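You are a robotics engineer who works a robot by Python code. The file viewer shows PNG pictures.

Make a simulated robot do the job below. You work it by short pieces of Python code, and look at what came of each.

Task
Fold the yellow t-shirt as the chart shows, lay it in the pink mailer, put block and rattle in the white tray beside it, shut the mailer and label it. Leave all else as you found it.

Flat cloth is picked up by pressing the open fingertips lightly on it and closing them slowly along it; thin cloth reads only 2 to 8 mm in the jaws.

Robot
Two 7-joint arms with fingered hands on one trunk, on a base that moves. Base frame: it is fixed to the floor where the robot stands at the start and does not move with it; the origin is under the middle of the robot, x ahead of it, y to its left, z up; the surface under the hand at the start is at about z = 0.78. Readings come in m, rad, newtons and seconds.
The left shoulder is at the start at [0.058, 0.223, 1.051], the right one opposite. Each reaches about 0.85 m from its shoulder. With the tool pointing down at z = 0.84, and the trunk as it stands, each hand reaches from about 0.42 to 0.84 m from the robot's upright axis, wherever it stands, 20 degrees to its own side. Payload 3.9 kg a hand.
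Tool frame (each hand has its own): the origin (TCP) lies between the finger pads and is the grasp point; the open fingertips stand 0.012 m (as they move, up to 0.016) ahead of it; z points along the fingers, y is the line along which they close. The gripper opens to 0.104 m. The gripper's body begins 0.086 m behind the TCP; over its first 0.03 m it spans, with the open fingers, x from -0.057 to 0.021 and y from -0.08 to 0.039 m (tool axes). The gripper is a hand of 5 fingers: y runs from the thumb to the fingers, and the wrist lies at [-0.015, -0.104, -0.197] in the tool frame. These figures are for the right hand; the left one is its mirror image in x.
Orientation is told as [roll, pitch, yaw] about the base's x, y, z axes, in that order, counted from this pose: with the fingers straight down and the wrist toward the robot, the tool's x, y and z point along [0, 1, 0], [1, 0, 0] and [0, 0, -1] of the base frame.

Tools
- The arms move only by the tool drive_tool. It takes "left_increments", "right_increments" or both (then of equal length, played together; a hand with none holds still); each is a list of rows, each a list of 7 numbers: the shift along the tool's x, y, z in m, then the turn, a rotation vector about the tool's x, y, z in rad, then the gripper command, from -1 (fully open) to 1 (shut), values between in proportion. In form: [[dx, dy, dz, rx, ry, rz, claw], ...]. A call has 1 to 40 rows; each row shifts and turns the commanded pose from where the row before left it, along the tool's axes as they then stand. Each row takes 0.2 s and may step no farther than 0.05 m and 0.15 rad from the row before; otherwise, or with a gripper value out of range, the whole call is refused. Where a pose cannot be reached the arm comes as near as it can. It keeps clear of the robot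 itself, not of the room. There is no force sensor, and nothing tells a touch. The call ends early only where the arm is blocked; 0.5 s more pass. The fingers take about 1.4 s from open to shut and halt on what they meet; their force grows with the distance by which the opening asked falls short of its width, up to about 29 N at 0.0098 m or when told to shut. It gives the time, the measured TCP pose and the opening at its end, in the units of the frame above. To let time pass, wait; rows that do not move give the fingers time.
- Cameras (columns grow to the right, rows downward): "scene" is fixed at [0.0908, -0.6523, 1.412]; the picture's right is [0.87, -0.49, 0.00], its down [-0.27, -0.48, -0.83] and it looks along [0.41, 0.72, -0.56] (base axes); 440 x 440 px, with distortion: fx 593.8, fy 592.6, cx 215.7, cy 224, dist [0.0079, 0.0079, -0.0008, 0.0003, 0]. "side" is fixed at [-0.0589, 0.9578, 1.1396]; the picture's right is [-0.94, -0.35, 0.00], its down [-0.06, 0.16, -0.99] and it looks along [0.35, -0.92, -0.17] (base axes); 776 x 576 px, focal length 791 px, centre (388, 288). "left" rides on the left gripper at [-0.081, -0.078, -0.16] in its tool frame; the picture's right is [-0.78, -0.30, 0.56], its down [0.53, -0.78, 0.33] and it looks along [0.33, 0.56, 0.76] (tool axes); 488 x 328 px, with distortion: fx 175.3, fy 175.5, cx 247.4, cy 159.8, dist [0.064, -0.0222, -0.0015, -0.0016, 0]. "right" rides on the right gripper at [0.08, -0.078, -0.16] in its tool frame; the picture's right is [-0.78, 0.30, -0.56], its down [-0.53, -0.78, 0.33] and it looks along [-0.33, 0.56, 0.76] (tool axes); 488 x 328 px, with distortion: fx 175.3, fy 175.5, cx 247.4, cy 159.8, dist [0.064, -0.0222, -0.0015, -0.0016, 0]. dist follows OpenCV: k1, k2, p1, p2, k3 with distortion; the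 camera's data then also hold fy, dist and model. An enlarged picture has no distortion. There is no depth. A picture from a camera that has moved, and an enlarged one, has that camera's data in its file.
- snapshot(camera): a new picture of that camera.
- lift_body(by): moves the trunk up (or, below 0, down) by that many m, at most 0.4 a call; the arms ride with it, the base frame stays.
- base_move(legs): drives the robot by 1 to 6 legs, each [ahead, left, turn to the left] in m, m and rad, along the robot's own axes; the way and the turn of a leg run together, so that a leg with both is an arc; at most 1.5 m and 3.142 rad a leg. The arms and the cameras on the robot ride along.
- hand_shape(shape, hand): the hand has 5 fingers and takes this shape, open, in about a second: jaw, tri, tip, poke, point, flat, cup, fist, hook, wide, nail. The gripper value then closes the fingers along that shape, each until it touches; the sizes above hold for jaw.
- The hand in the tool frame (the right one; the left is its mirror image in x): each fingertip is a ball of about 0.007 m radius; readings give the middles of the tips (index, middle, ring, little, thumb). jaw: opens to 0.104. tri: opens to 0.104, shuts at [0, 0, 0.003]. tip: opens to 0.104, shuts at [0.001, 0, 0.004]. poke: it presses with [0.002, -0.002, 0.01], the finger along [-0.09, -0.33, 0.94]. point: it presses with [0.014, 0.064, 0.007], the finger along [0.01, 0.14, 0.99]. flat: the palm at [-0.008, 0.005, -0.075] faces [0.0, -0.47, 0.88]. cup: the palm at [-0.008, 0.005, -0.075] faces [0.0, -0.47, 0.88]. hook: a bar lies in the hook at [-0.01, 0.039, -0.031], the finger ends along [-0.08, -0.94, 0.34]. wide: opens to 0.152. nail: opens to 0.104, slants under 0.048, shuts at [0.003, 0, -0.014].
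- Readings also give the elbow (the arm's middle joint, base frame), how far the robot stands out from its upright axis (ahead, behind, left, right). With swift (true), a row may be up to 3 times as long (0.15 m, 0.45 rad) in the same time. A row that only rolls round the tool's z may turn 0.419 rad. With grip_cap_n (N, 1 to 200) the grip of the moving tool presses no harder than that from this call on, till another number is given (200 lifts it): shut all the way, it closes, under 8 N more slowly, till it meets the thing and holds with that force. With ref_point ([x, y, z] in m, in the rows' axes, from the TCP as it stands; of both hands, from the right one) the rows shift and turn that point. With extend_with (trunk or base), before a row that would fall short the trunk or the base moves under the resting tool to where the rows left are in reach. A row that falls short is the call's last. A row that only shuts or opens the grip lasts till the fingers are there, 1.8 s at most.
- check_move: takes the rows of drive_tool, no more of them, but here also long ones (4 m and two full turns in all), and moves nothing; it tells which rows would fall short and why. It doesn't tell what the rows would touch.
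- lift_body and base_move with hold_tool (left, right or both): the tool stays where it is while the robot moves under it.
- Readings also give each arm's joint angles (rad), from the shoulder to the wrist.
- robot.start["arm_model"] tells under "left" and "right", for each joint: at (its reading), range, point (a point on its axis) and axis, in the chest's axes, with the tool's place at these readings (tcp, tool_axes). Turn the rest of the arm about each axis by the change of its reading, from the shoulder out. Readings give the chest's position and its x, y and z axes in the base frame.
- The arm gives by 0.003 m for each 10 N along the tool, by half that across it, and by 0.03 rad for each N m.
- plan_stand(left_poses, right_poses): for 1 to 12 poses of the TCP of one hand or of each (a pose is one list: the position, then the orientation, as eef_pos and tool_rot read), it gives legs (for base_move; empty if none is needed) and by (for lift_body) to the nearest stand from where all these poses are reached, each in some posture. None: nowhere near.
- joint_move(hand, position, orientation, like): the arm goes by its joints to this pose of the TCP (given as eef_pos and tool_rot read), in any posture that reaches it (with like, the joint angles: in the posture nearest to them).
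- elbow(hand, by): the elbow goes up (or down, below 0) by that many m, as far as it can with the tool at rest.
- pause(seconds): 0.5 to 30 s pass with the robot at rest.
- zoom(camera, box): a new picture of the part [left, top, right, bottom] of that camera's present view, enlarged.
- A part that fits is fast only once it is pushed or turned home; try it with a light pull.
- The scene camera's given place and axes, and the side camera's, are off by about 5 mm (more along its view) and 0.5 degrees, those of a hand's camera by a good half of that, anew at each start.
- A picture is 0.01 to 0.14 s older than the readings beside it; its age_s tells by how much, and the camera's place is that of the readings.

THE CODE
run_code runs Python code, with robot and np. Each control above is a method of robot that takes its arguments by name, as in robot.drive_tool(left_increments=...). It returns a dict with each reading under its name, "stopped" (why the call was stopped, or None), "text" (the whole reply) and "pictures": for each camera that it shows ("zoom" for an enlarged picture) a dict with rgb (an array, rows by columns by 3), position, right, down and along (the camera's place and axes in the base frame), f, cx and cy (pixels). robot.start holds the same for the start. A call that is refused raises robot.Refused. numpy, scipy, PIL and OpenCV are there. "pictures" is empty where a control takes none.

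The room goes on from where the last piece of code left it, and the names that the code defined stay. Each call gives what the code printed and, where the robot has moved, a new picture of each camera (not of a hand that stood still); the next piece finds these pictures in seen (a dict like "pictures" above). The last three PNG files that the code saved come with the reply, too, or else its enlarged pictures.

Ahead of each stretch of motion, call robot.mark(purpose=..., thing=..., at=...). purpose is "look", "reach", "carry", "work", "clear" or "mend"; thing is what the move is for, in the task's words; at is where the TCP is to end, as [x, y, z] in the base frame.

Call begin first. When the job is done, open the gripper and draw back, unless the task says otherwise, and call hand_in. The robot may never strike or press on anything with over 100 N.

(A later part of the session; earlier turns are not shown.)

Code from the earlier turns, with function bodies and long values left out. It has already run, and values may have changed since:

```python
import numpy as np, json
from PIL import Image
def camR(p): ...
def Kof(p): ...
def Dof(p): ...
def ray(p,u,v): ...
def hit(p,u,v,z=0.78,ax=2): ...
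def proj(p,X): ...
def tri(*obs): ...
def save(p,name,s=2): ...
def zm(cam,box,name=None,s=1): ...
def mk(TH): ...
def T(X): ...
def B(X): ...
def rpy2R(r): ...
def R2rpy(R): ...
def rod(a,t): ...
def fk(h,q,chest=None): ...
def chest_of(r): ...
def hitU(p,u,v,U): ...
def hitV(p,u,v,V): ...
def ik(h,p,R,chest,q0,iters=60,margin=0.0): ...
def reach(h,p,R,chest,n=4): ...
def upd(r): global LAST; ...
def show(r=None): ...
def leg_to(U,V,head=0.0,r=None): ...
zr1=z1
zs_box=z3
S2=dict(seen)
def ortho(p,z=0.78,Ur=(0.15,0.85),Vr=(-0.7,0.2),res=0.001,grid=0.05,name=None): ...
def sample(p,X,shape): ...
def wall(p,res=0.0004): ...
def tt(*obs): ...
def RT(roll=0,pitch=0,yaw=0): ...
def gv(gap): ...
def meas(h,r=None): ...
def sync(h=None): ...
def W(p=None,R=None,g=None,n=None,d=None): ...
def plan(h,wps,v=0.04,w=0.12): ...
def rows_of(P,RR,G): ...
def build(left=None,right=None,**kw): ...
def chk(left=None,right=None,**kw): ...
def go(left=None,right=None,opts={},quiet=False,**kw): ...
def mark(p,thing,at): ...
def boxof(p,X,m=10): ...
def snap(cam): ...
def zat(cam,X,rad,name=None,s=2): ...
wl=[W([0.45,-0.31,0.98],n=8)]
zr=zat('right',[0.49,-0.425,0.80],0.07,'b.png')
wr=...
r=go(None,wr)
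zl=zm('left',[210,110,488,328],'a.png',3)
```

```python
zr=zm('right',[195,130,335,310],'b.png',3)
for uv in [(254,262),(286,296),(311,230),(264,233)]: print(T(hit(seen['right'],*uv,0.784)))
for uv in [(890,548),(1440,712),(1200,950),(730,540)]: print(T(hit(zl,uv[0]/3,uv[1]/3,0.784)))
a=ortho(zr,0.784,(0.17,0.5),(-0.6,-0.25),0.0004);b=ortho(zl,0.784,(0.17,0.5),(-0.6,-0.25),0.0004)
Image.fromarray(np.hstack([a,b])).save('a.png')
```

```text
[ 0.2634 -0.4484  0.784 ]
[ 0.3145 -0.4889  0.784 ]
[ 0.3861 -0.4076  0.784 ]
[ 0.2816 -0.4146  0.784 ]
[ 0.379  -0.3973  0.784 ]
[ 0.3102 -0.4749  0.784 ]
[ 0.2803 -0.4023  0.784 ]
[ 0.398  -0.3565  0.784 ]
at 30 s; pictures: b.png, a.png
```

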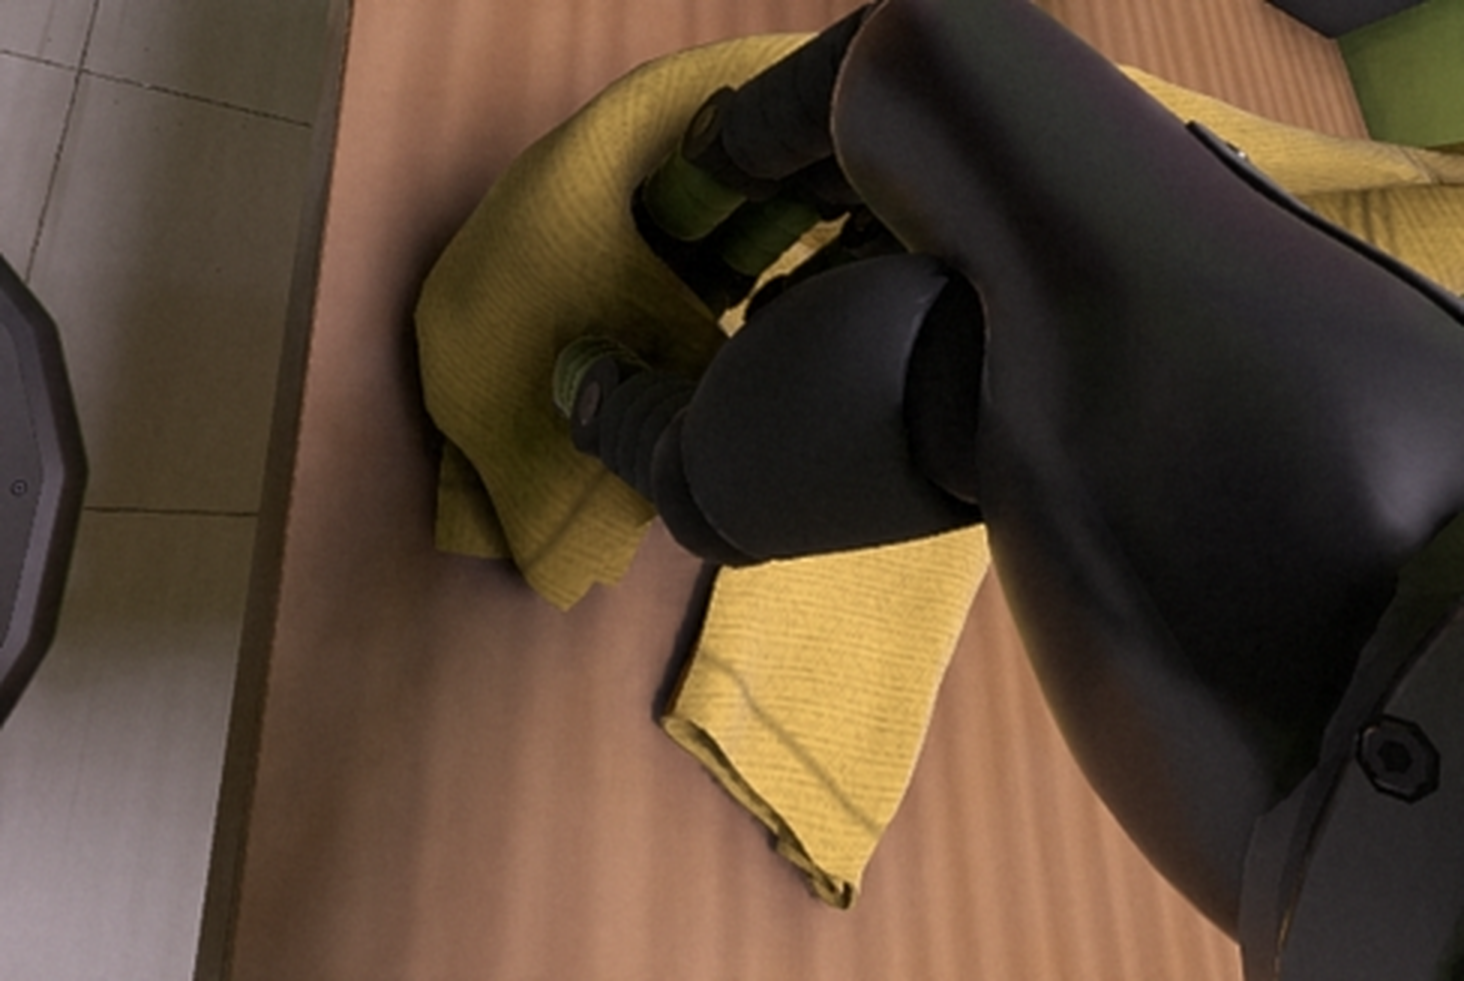

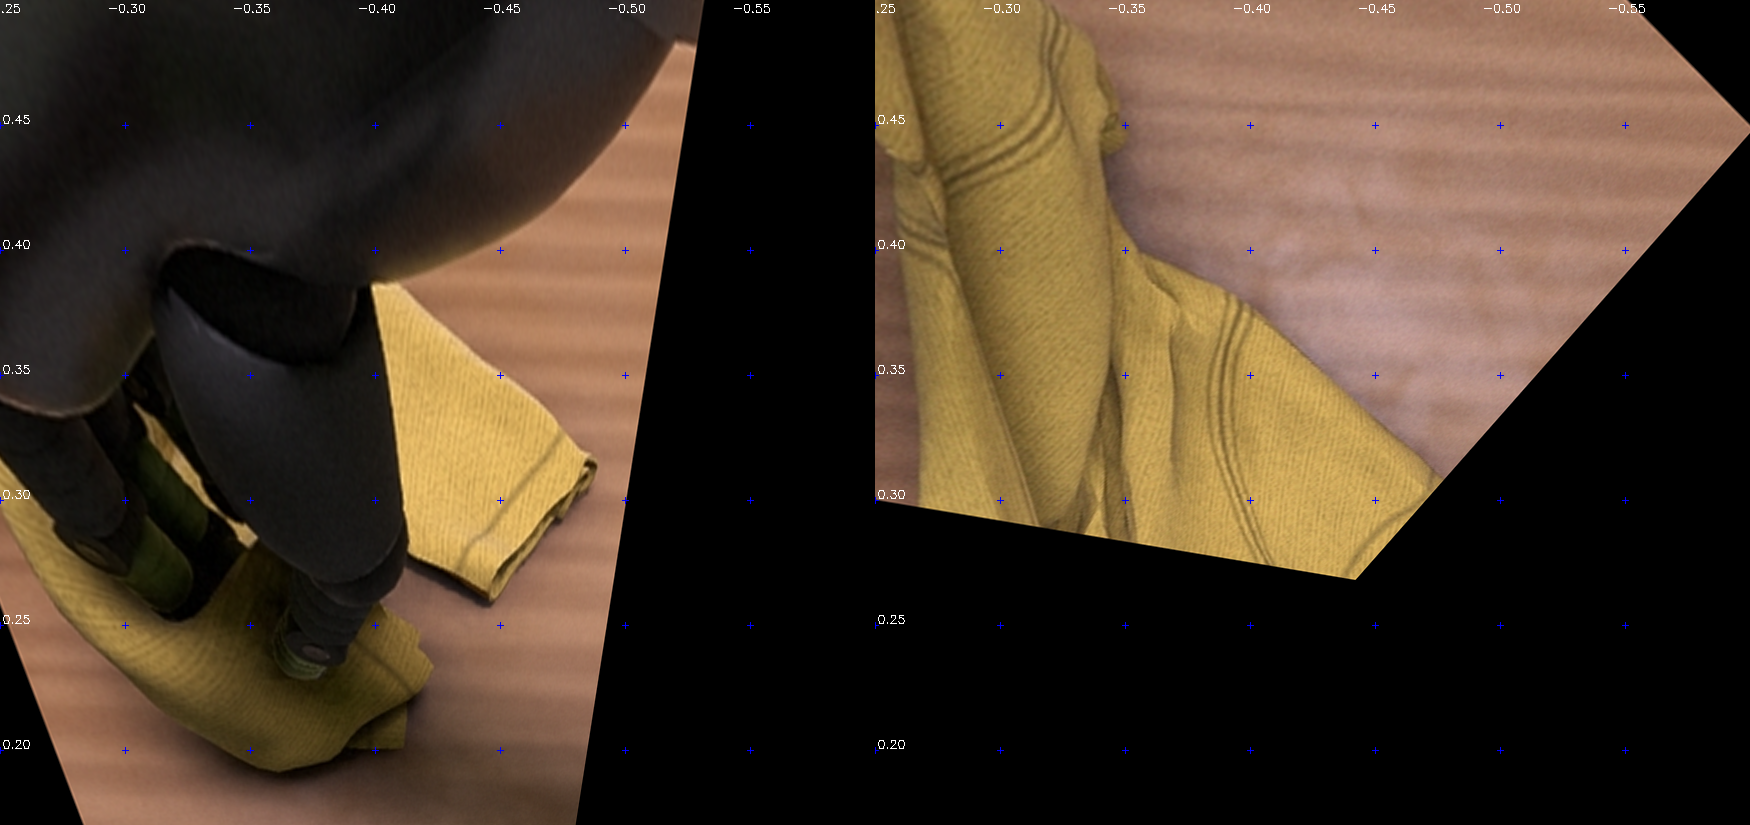

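```python
mark('reach','sleeve of the yellow t-shirt',[0.324,-0.455,0.791])
wr=[W(g=gv(0.055),n=3),W([0.235,-0.40,0.885],RT(0,0,50),n=3),W([0.324,-0.457,0.835],RT(0,0,-37),n=11)]
pl=chk(None,wr)
r=go(None,wr)
zr=zat('right',[0.33,-0.45,0.785],0.09,'b.png');ortho(zr,0.784,(0.24,0.44),(-0.54,-0.34),0.0003,name='a.png');
```

```text
right_increments 17 max 0.0296 0.138
every row is in reach
right fingertips at the last pose, as now bent (base frame): [[0.164, -0.548, 0.832], [0.148, -0.554, 0.833], [0.132, -0.559, 0.836], [0.12, -0.569, 0.848], [0.15, -0.531, 0.835]]
right at [ 0.3236 -0.4537  0.8357] err [-0.0004  0.0033  0.0007] rot err [ 0.0004 -0.0028  0.0003] gap 0.0529 elb [ 0.0602 -0.6426  0.957 ]
at 35 s; pictures: scene, right, left, side, b.png, a.png
```

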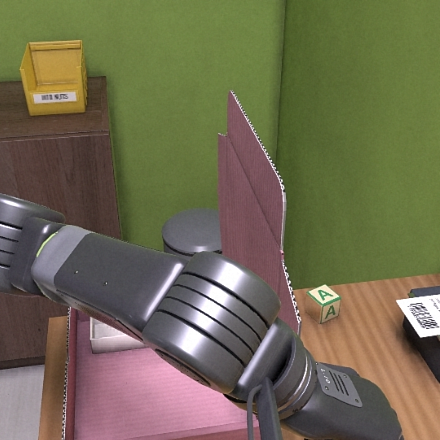

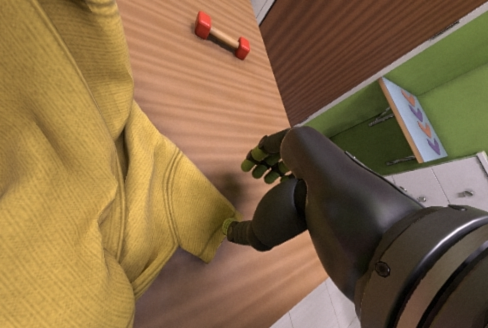

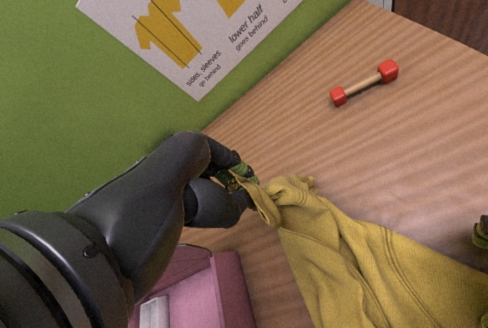

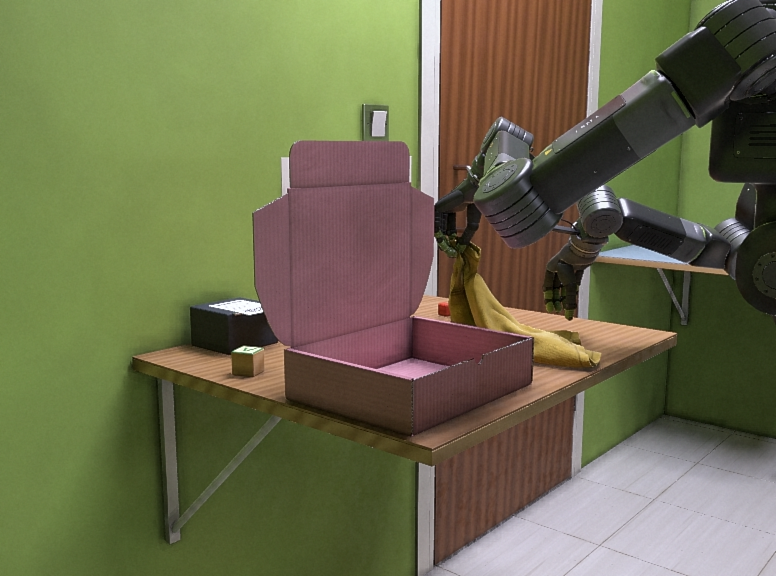

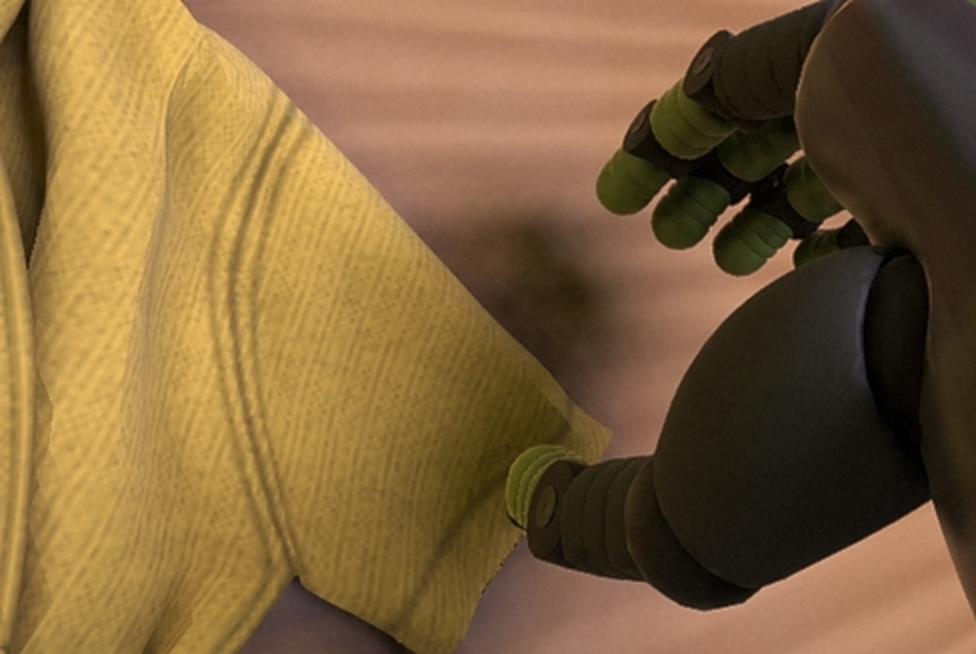

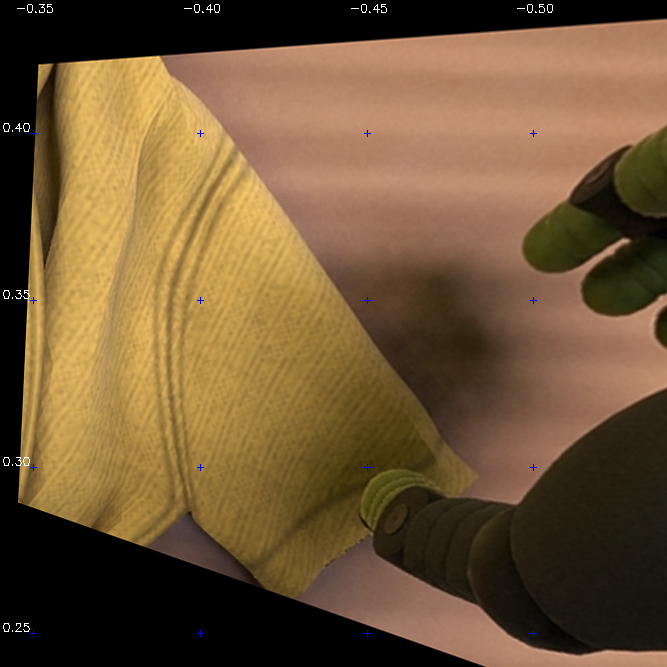

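```python
sync('right')
r=go(None,[W([0.318,-0.450,0.805],RT(0,0,-46),n=3),W([0.318,-0.450,0.7905],n=3),W(g=1,n=8),W(n=2)])
print(r['right_fingertips'])
zr=zat('right',[0.32,-0.45,0.79],0.06,'b.png')
```

```text
right at [ 0.3184 -0.4497  0.7939] err [0.0004 0.0003 0.0034] rot err [0.0043 0.0013 0.0004] gap 0.0 elb [ 0.0471 -0.6208  0.951 ]
[[0.0072, 0.0034, 0.0056], [-0.0108, 0.0042, 0.0053], [-0.0267, -0.0003, 0.0012], [-0.0422, 0.0019, -0.0122], [-0.0002, -0.0123, 0.0039]]
at 40 s; pictures: scene, right, side, b.png
```

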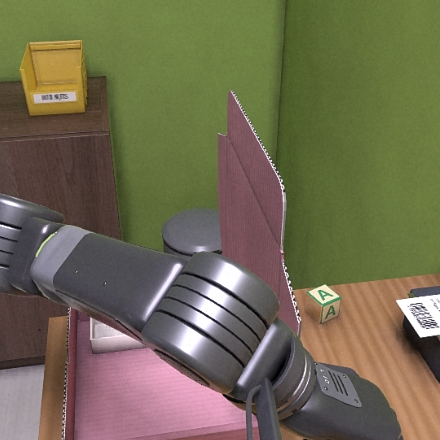

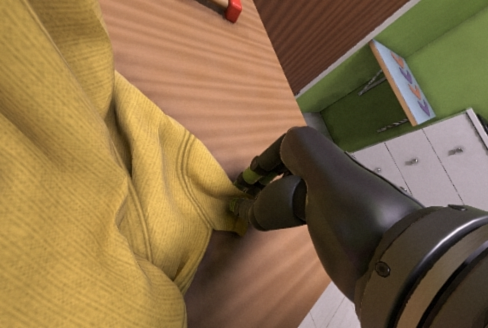

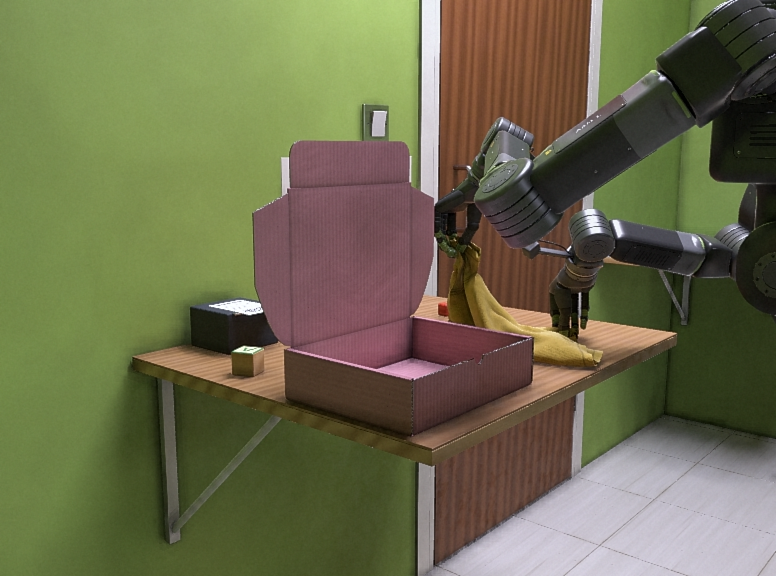

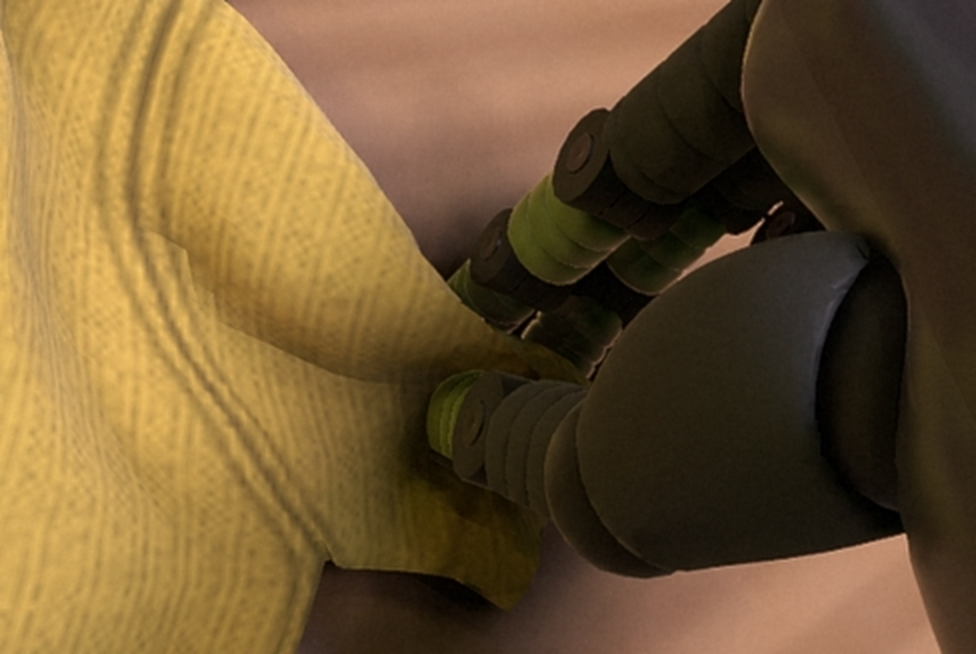

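```python
mark('work','yellow t-shirt',[0.43,-0.60,0.95])
r=go(None,[W([0.32,-0.453,0.82],n=3),W([0.43,-0.60,0.95],RT(0,0,-15),n=8)])
print(r['right_fingertips'])
zs=zm('side',[400,190,680,400],'a.png')
```

```text
right at [ 0.4308 -0.601   0.9498] err [ 0.0008 -0.001  -0.0002] rot err [-0.0034 -0.0011 -0.0036] gap 0.0 elb [ 0.1106 -0.7616  1.022 ]
[[0.007, 0.0048, 0.0044], [-0.0107, 0.0054, 0.0039], [-0.028, -0.0012, 0.001], [-0.0422, 0.0019, -0.0122], [0.0007, -0.0108, 0.004]]
at 43 s; pictures: scene, right, side, a.png
```

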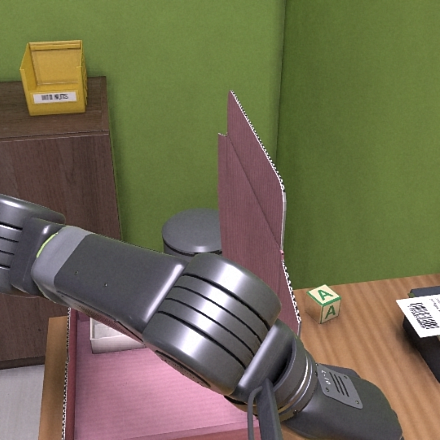

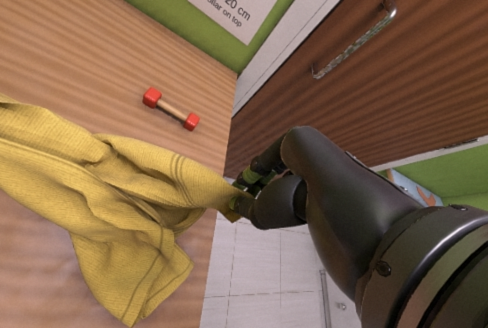

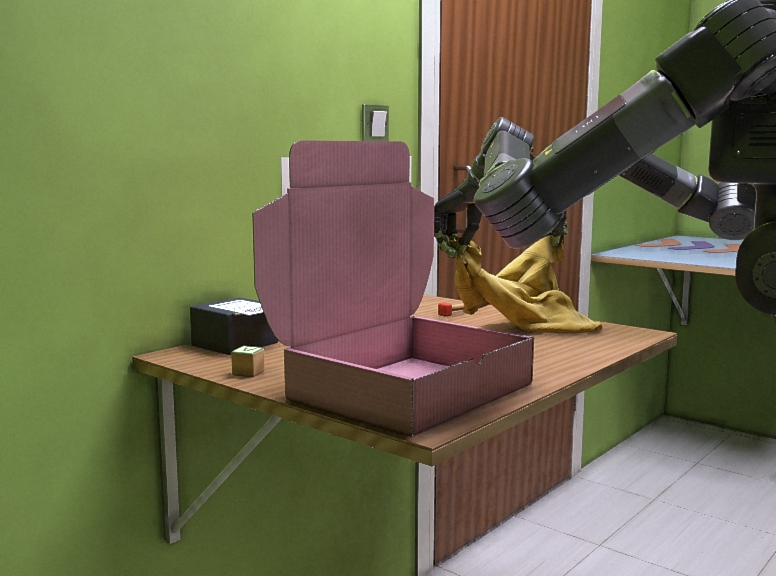

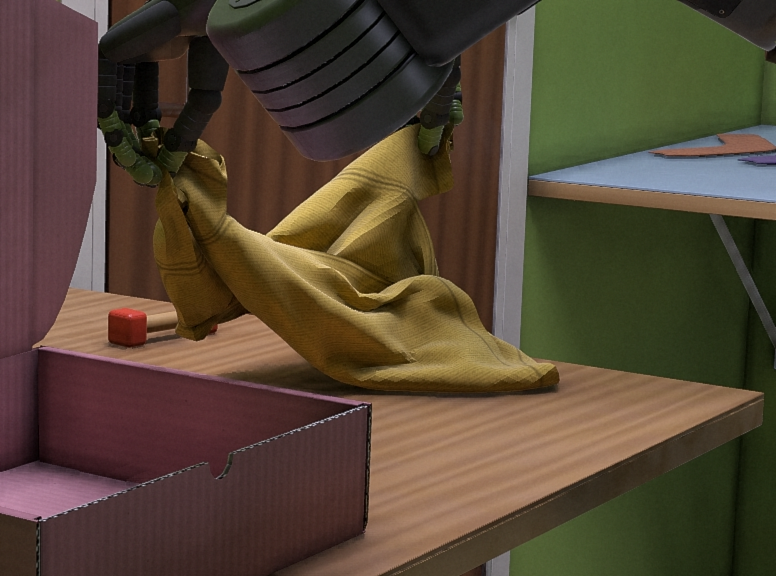

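```python
mark('work','yellow t-shirt',[0.38,-0.29,1.2])
wl=[W([0.42,-0.30,1.08],n=5),W([0.37,-0.29,1.20],RT(0,0,-10),n=5),W(n=2)]
wr=[W([0.41,-0.63,1.08],n=5),W([0.37,-0.645,1.20],RT(0,0,0),n=5),W(n=2)]
pl=chk(wl,wr)
r=go(wl,wr)
zs=zm('side',[400,60,700,380],'a.png')
```

```text
left_increments 12 max 0.0345 0.035
right_increments 12 max 0.0336 0.052
every row is in reach
left fingertips at the last pose, as now bent (base frame): [[0.257, -0.411, 1.196], [0.261, -0.389, 1.198], [0.265, -0.374, 1.201], [0.275, -0.361, 1.213], [0.253, -0.399, 1.203]]
right fingertips at the last pose, as now bent (base frame): [[0.137, -0.728, 1.195], [0.131, -0.745, 1.196], [0.12, -0.758, 1.199], [0.118, -0.773, 1.212], [0.12, -0.728, 1.196]]
left at [ 0.37   -0.2883  1.2008] err [0.     0.0017 0.0008] rot err [-0.002   0.0003  0.0031] gap 0.0007 elb [0.2236 0.0018 1.243 ]
right at [ 0.3713 -0.6455  1.1995] err [ 0.0013 -0.0005 -0.0005] rot err [ 0.      0.002  -0.0004] gap 0.0 elb [ 0.1523 -0.8571  1.197 ]
at 46 s; pictures: scene, right, left, side, a.png
```

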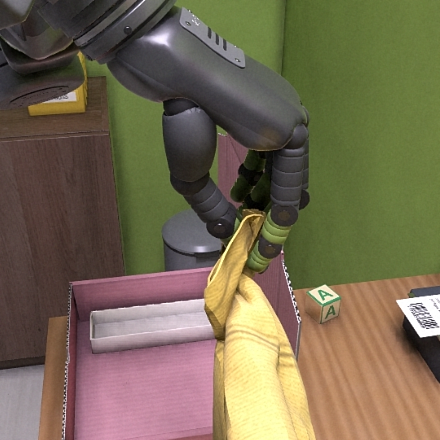

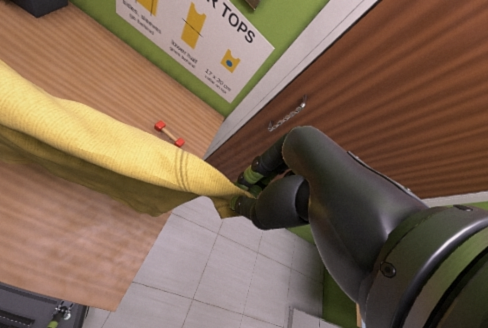

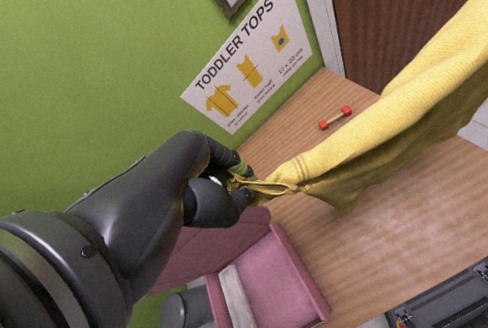

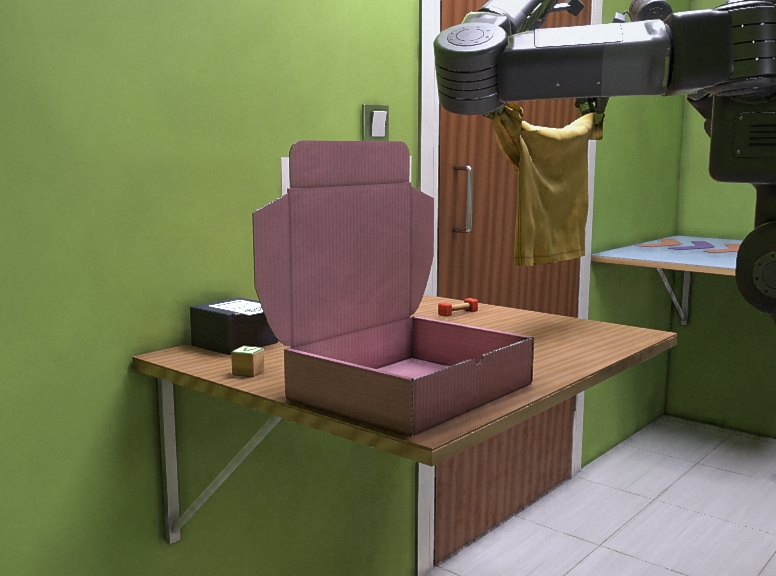

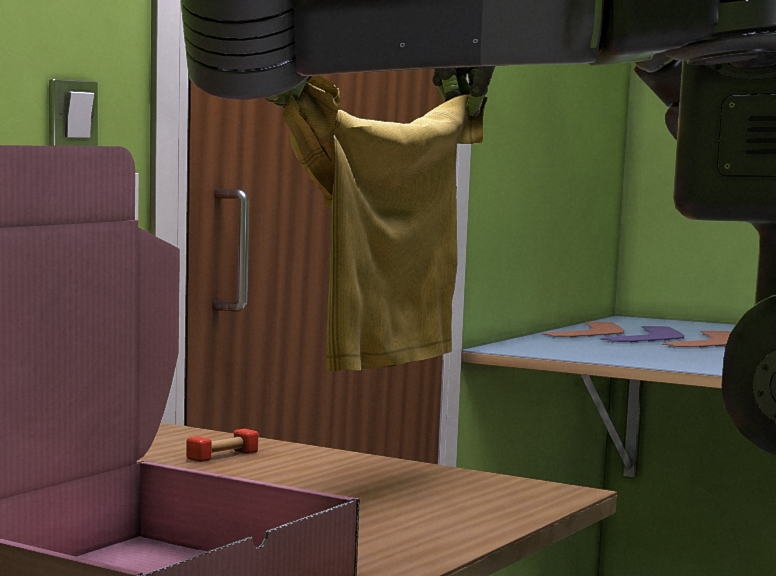

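```python
zs=zm('side',[470,90,620,280],'a.png',2)
zl=zm('left',[210,60,488,250],'b.png',2)
for uv in [(516,265),(585,256)]: print(hitU(seen['side'],*uv,0.37))
print(hitV(seen['side'],518,168,-0.42),hitV(seen['side'],518,168,-0.47))
```

```text
[ 0.37   -0.3578  0.9334]
[ 0.37   -0.6311  0.9223]
[ 0.4092 -0.42    1.1068] [ 0.4395 -0.47    1.1055]
at 48 s; pictures: a.png, b.png
```

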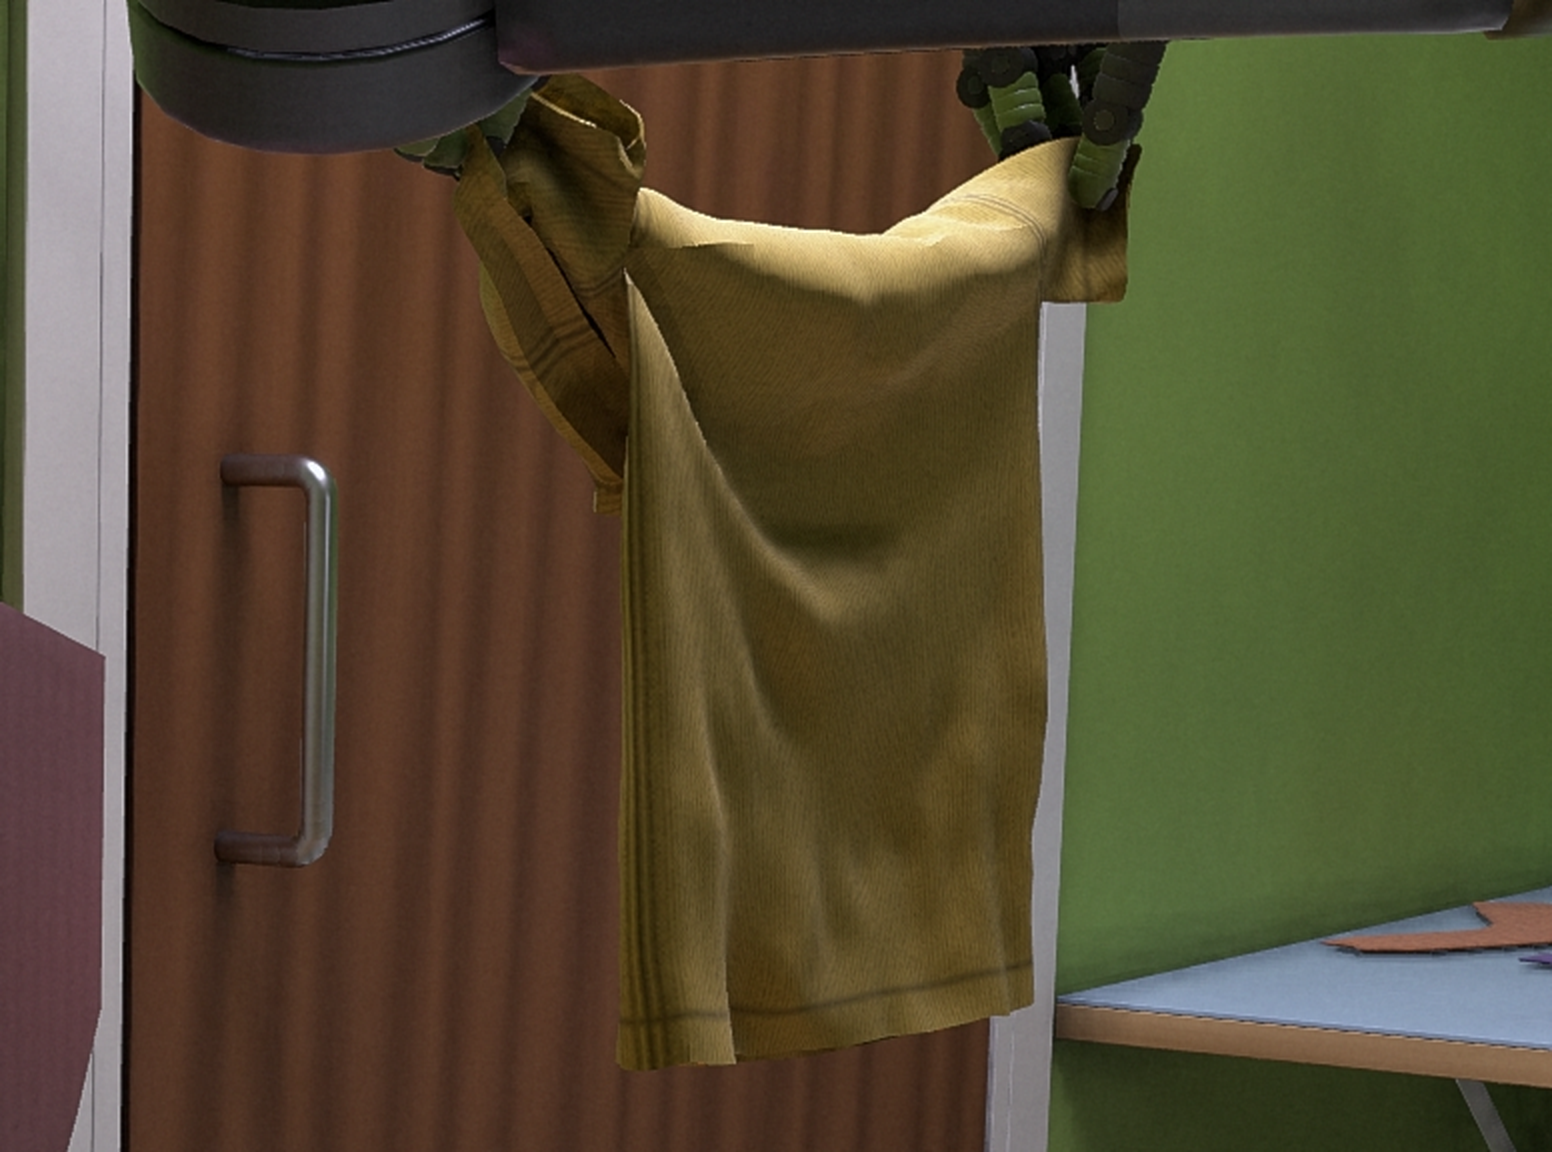

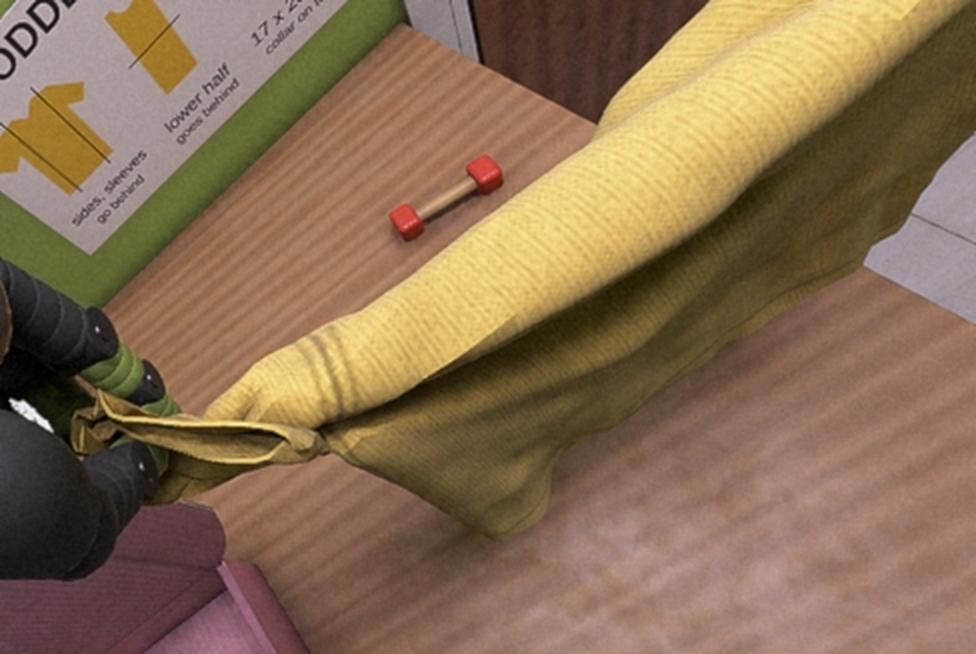

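```python
mark('work','yellow t-shirt',[0.555,-0.305,0.905])
path=[(0.335,1.075,5),(0.42,1.02,4),(0.50,0.96,4),(0.555,0.905,4)]
wl=[W([u,-0.305,z],RT(0,0,-5 if u<0.4 else 0),n=n) for u,z,n in path]
wr=[W([u,-0.662,z],RT(0,0,0),n=n) for u,z,n in path]
pl=chk(wl,wr)
```

```text
left_increments 17 max 0.035 0.022
right_increments 17 max 0.0351 0.0
every row is in reach
left fingertips at the last pose, as now bent (base frame): [[0.429, -0.487, 0.901], [0.428, -0.464, 0.903], [0.43, -0.449, 0.906], [0.437, -0.434, 0.918], [0.422, -0.476, 0.908]]
right fingertips at the last pose, as now bent (base frame): [[0.305, -0.807, 0.9], [0.299, -0.824, 0.901], [0.287, -0.837, 0.904], [0.285, -0.852, 0.917], [0.288, -0.806, 0.901]]
at 48 s; pictures: scene, side
```

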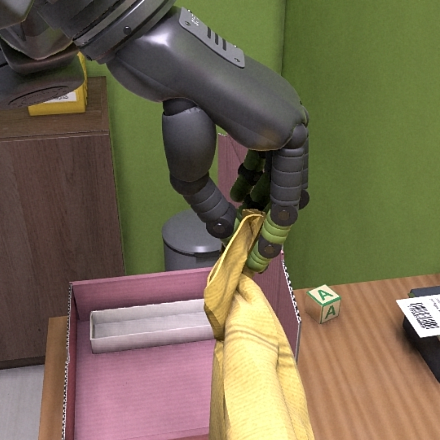

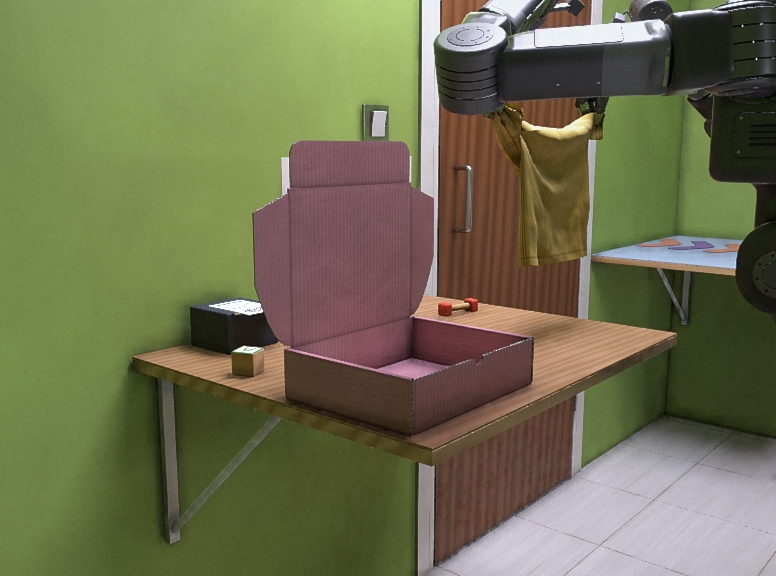

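```python
scn=S2['scene'];save(scn,'a.png',3)
for n,uv in dict(lw_top=(183,162),lw_low=(186,270),hingeL=(243,396),rw_top=(499,134),rw_low=(497,240),hingeR=(463,343),topR=(450,38),creaseL=(245,120),creaseR=(459,109)).items(): print(n,hitU(zs_box,*uv,0.445))
print(tt((zr1,224/2,220/2),(zs_box,499,134)))
```

```text
lw_top [0.445  0.193  1.0572]
lw_low [0.445  0.1932 0.9736]
hingeL [0.445  0.1371 0.8623]
rw_top [ 0.445  -0.2063  1.061 ]
rw_low [ 0.445  -0.2048  0.9563]
hingeR [ 0.445  -0.1515  0.8602]
topR [ 0.445  -0.1297  1.1531]
creaseL [0.445  0.1283 1.0868]
creaseR [ 0.445  -0.1435  1.0873]
(array([ 0.4472, -0.2123,  1.0608]), [0.0019, 0.0019])
at 48 s; pictures: a.png
```

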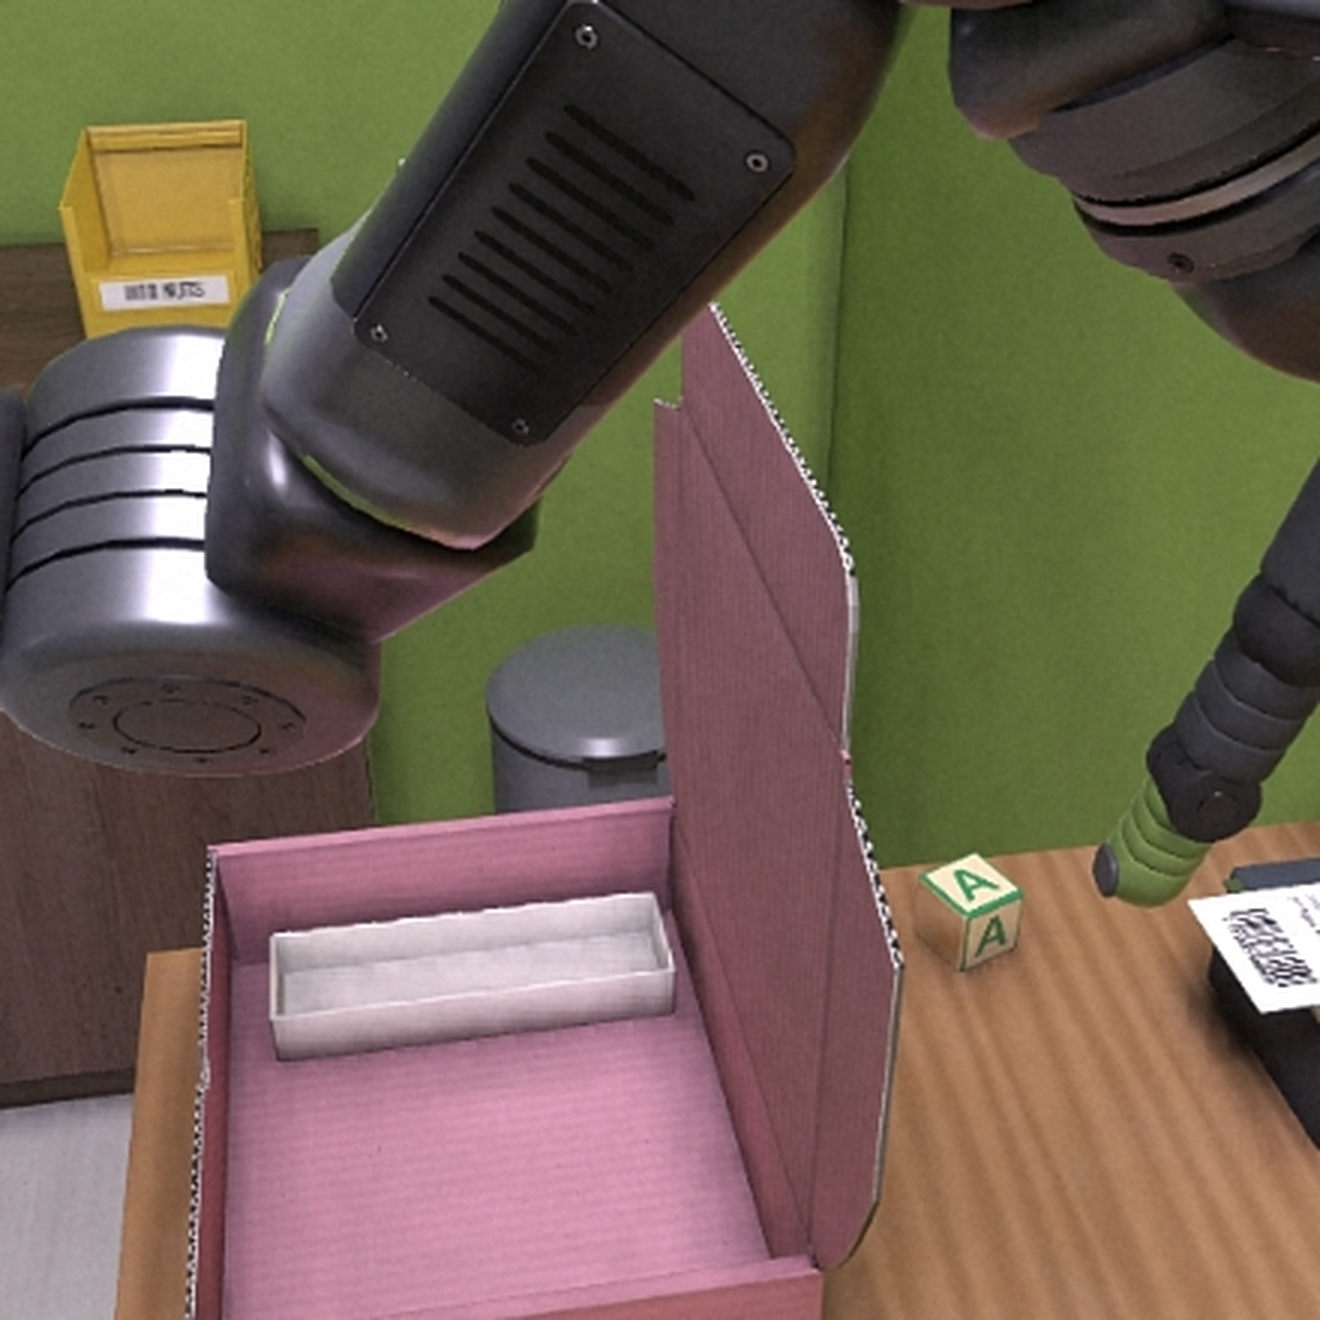

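```python
wl=[W([u,-0.305,z],RT(0,0,y),n=n) for (u,z,n),y in zip(path,[-5,3,12,15])]
r=go(wl,wr)
zs=zm('side',[410,200,610,360],'a.png',2)
```

```text
left at [ 0.5545 -0.3041  0.9066] err [-0.0005  0.0009  0.0016] rot err [ 0.003  -0.0033 -0.0022] gap 0.0007 elb [ 0.2374 -0.0984  1.135 ]
right at [ 0.5547 -0.6629  0.9046] err [-0.0003 -0.0009 -0.0004] rot err [ 0.      0.     -0.0004] gap 0.0 elb [ 0.1669 -0.7912  1.103 ]
at 52 s; pictures: scene, right, left, side, a.png
```

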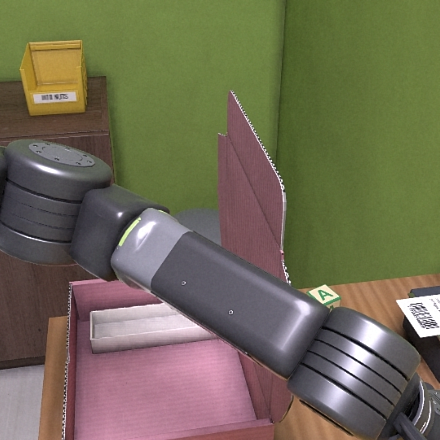

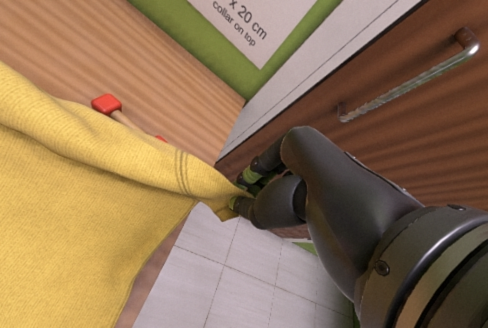

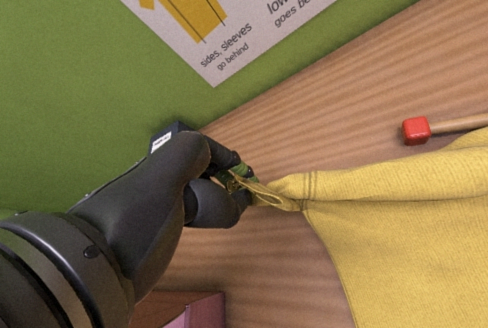

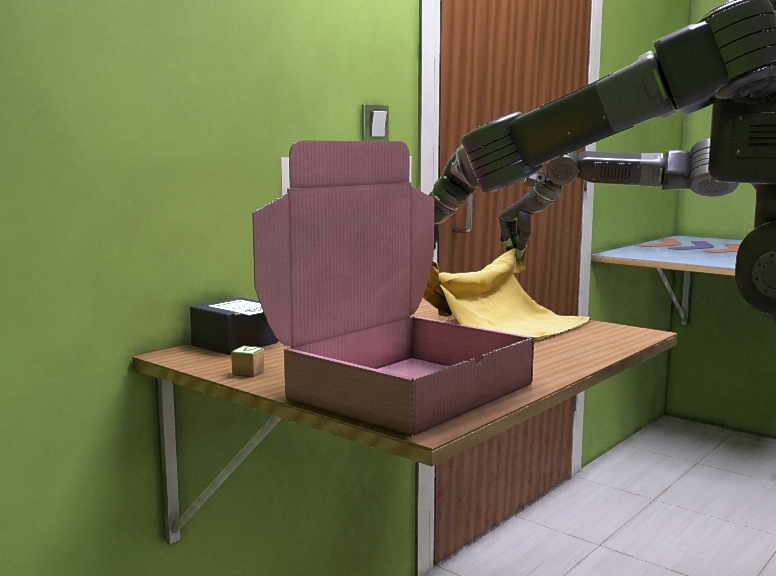

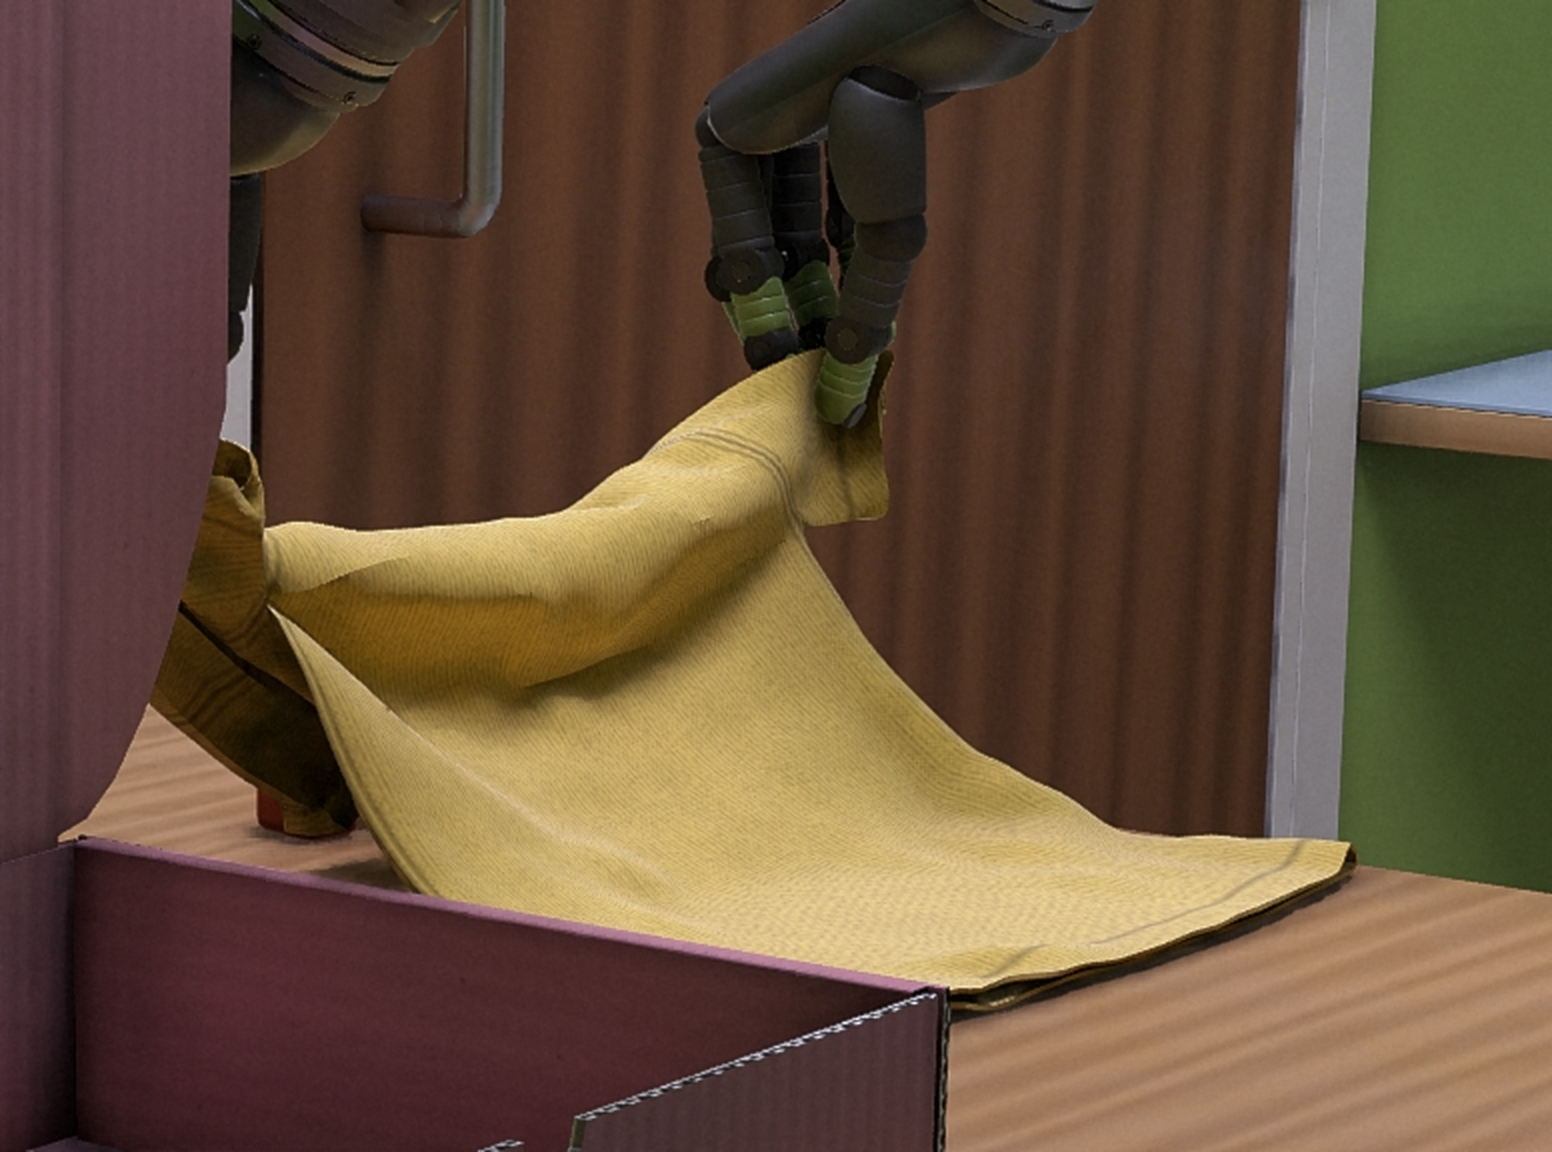

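```python
mark('work','yellow t-shirt',[0.445,-0.295,0.81])
wl=[W([0.555,-0.305,0.875],n=2),W([0.51,-0.302,0.84],RT(0,0,12),n=3),W([0.435,-0.295,0.812],RT(0,0,10),n=5)]
wr=[W([0.555,-0.662,0.875],n=2),W([0.52,-0.659,0.84],RT(0,0,-10),n=3),W([0.46,-0.652,0.812],RT(0,0,-25),n=5)]
r=go(wl,wr)
zs=zm('side',[410,230,610,380],'a.png',2)
```

```text
left at [ 0.434  -0.2935  0.8137] err [-0.001   0.0015  0.0017] rot err [-0.0016 -0.0023  0.005 ] gap 0.0007 elb [ 0.185  -0.0386  1.081 ]
right at [ 0.4596 -0.6531  0.8114] err [-0.0004 -0.0011 -0.0006] rot err [ 0.0008  0.0018 -0.0031] gap 0.0 elb [ 0.1084 -0.7911  1.041 ]
at 54 s; pictures: scene, right, left, side, a.png
```

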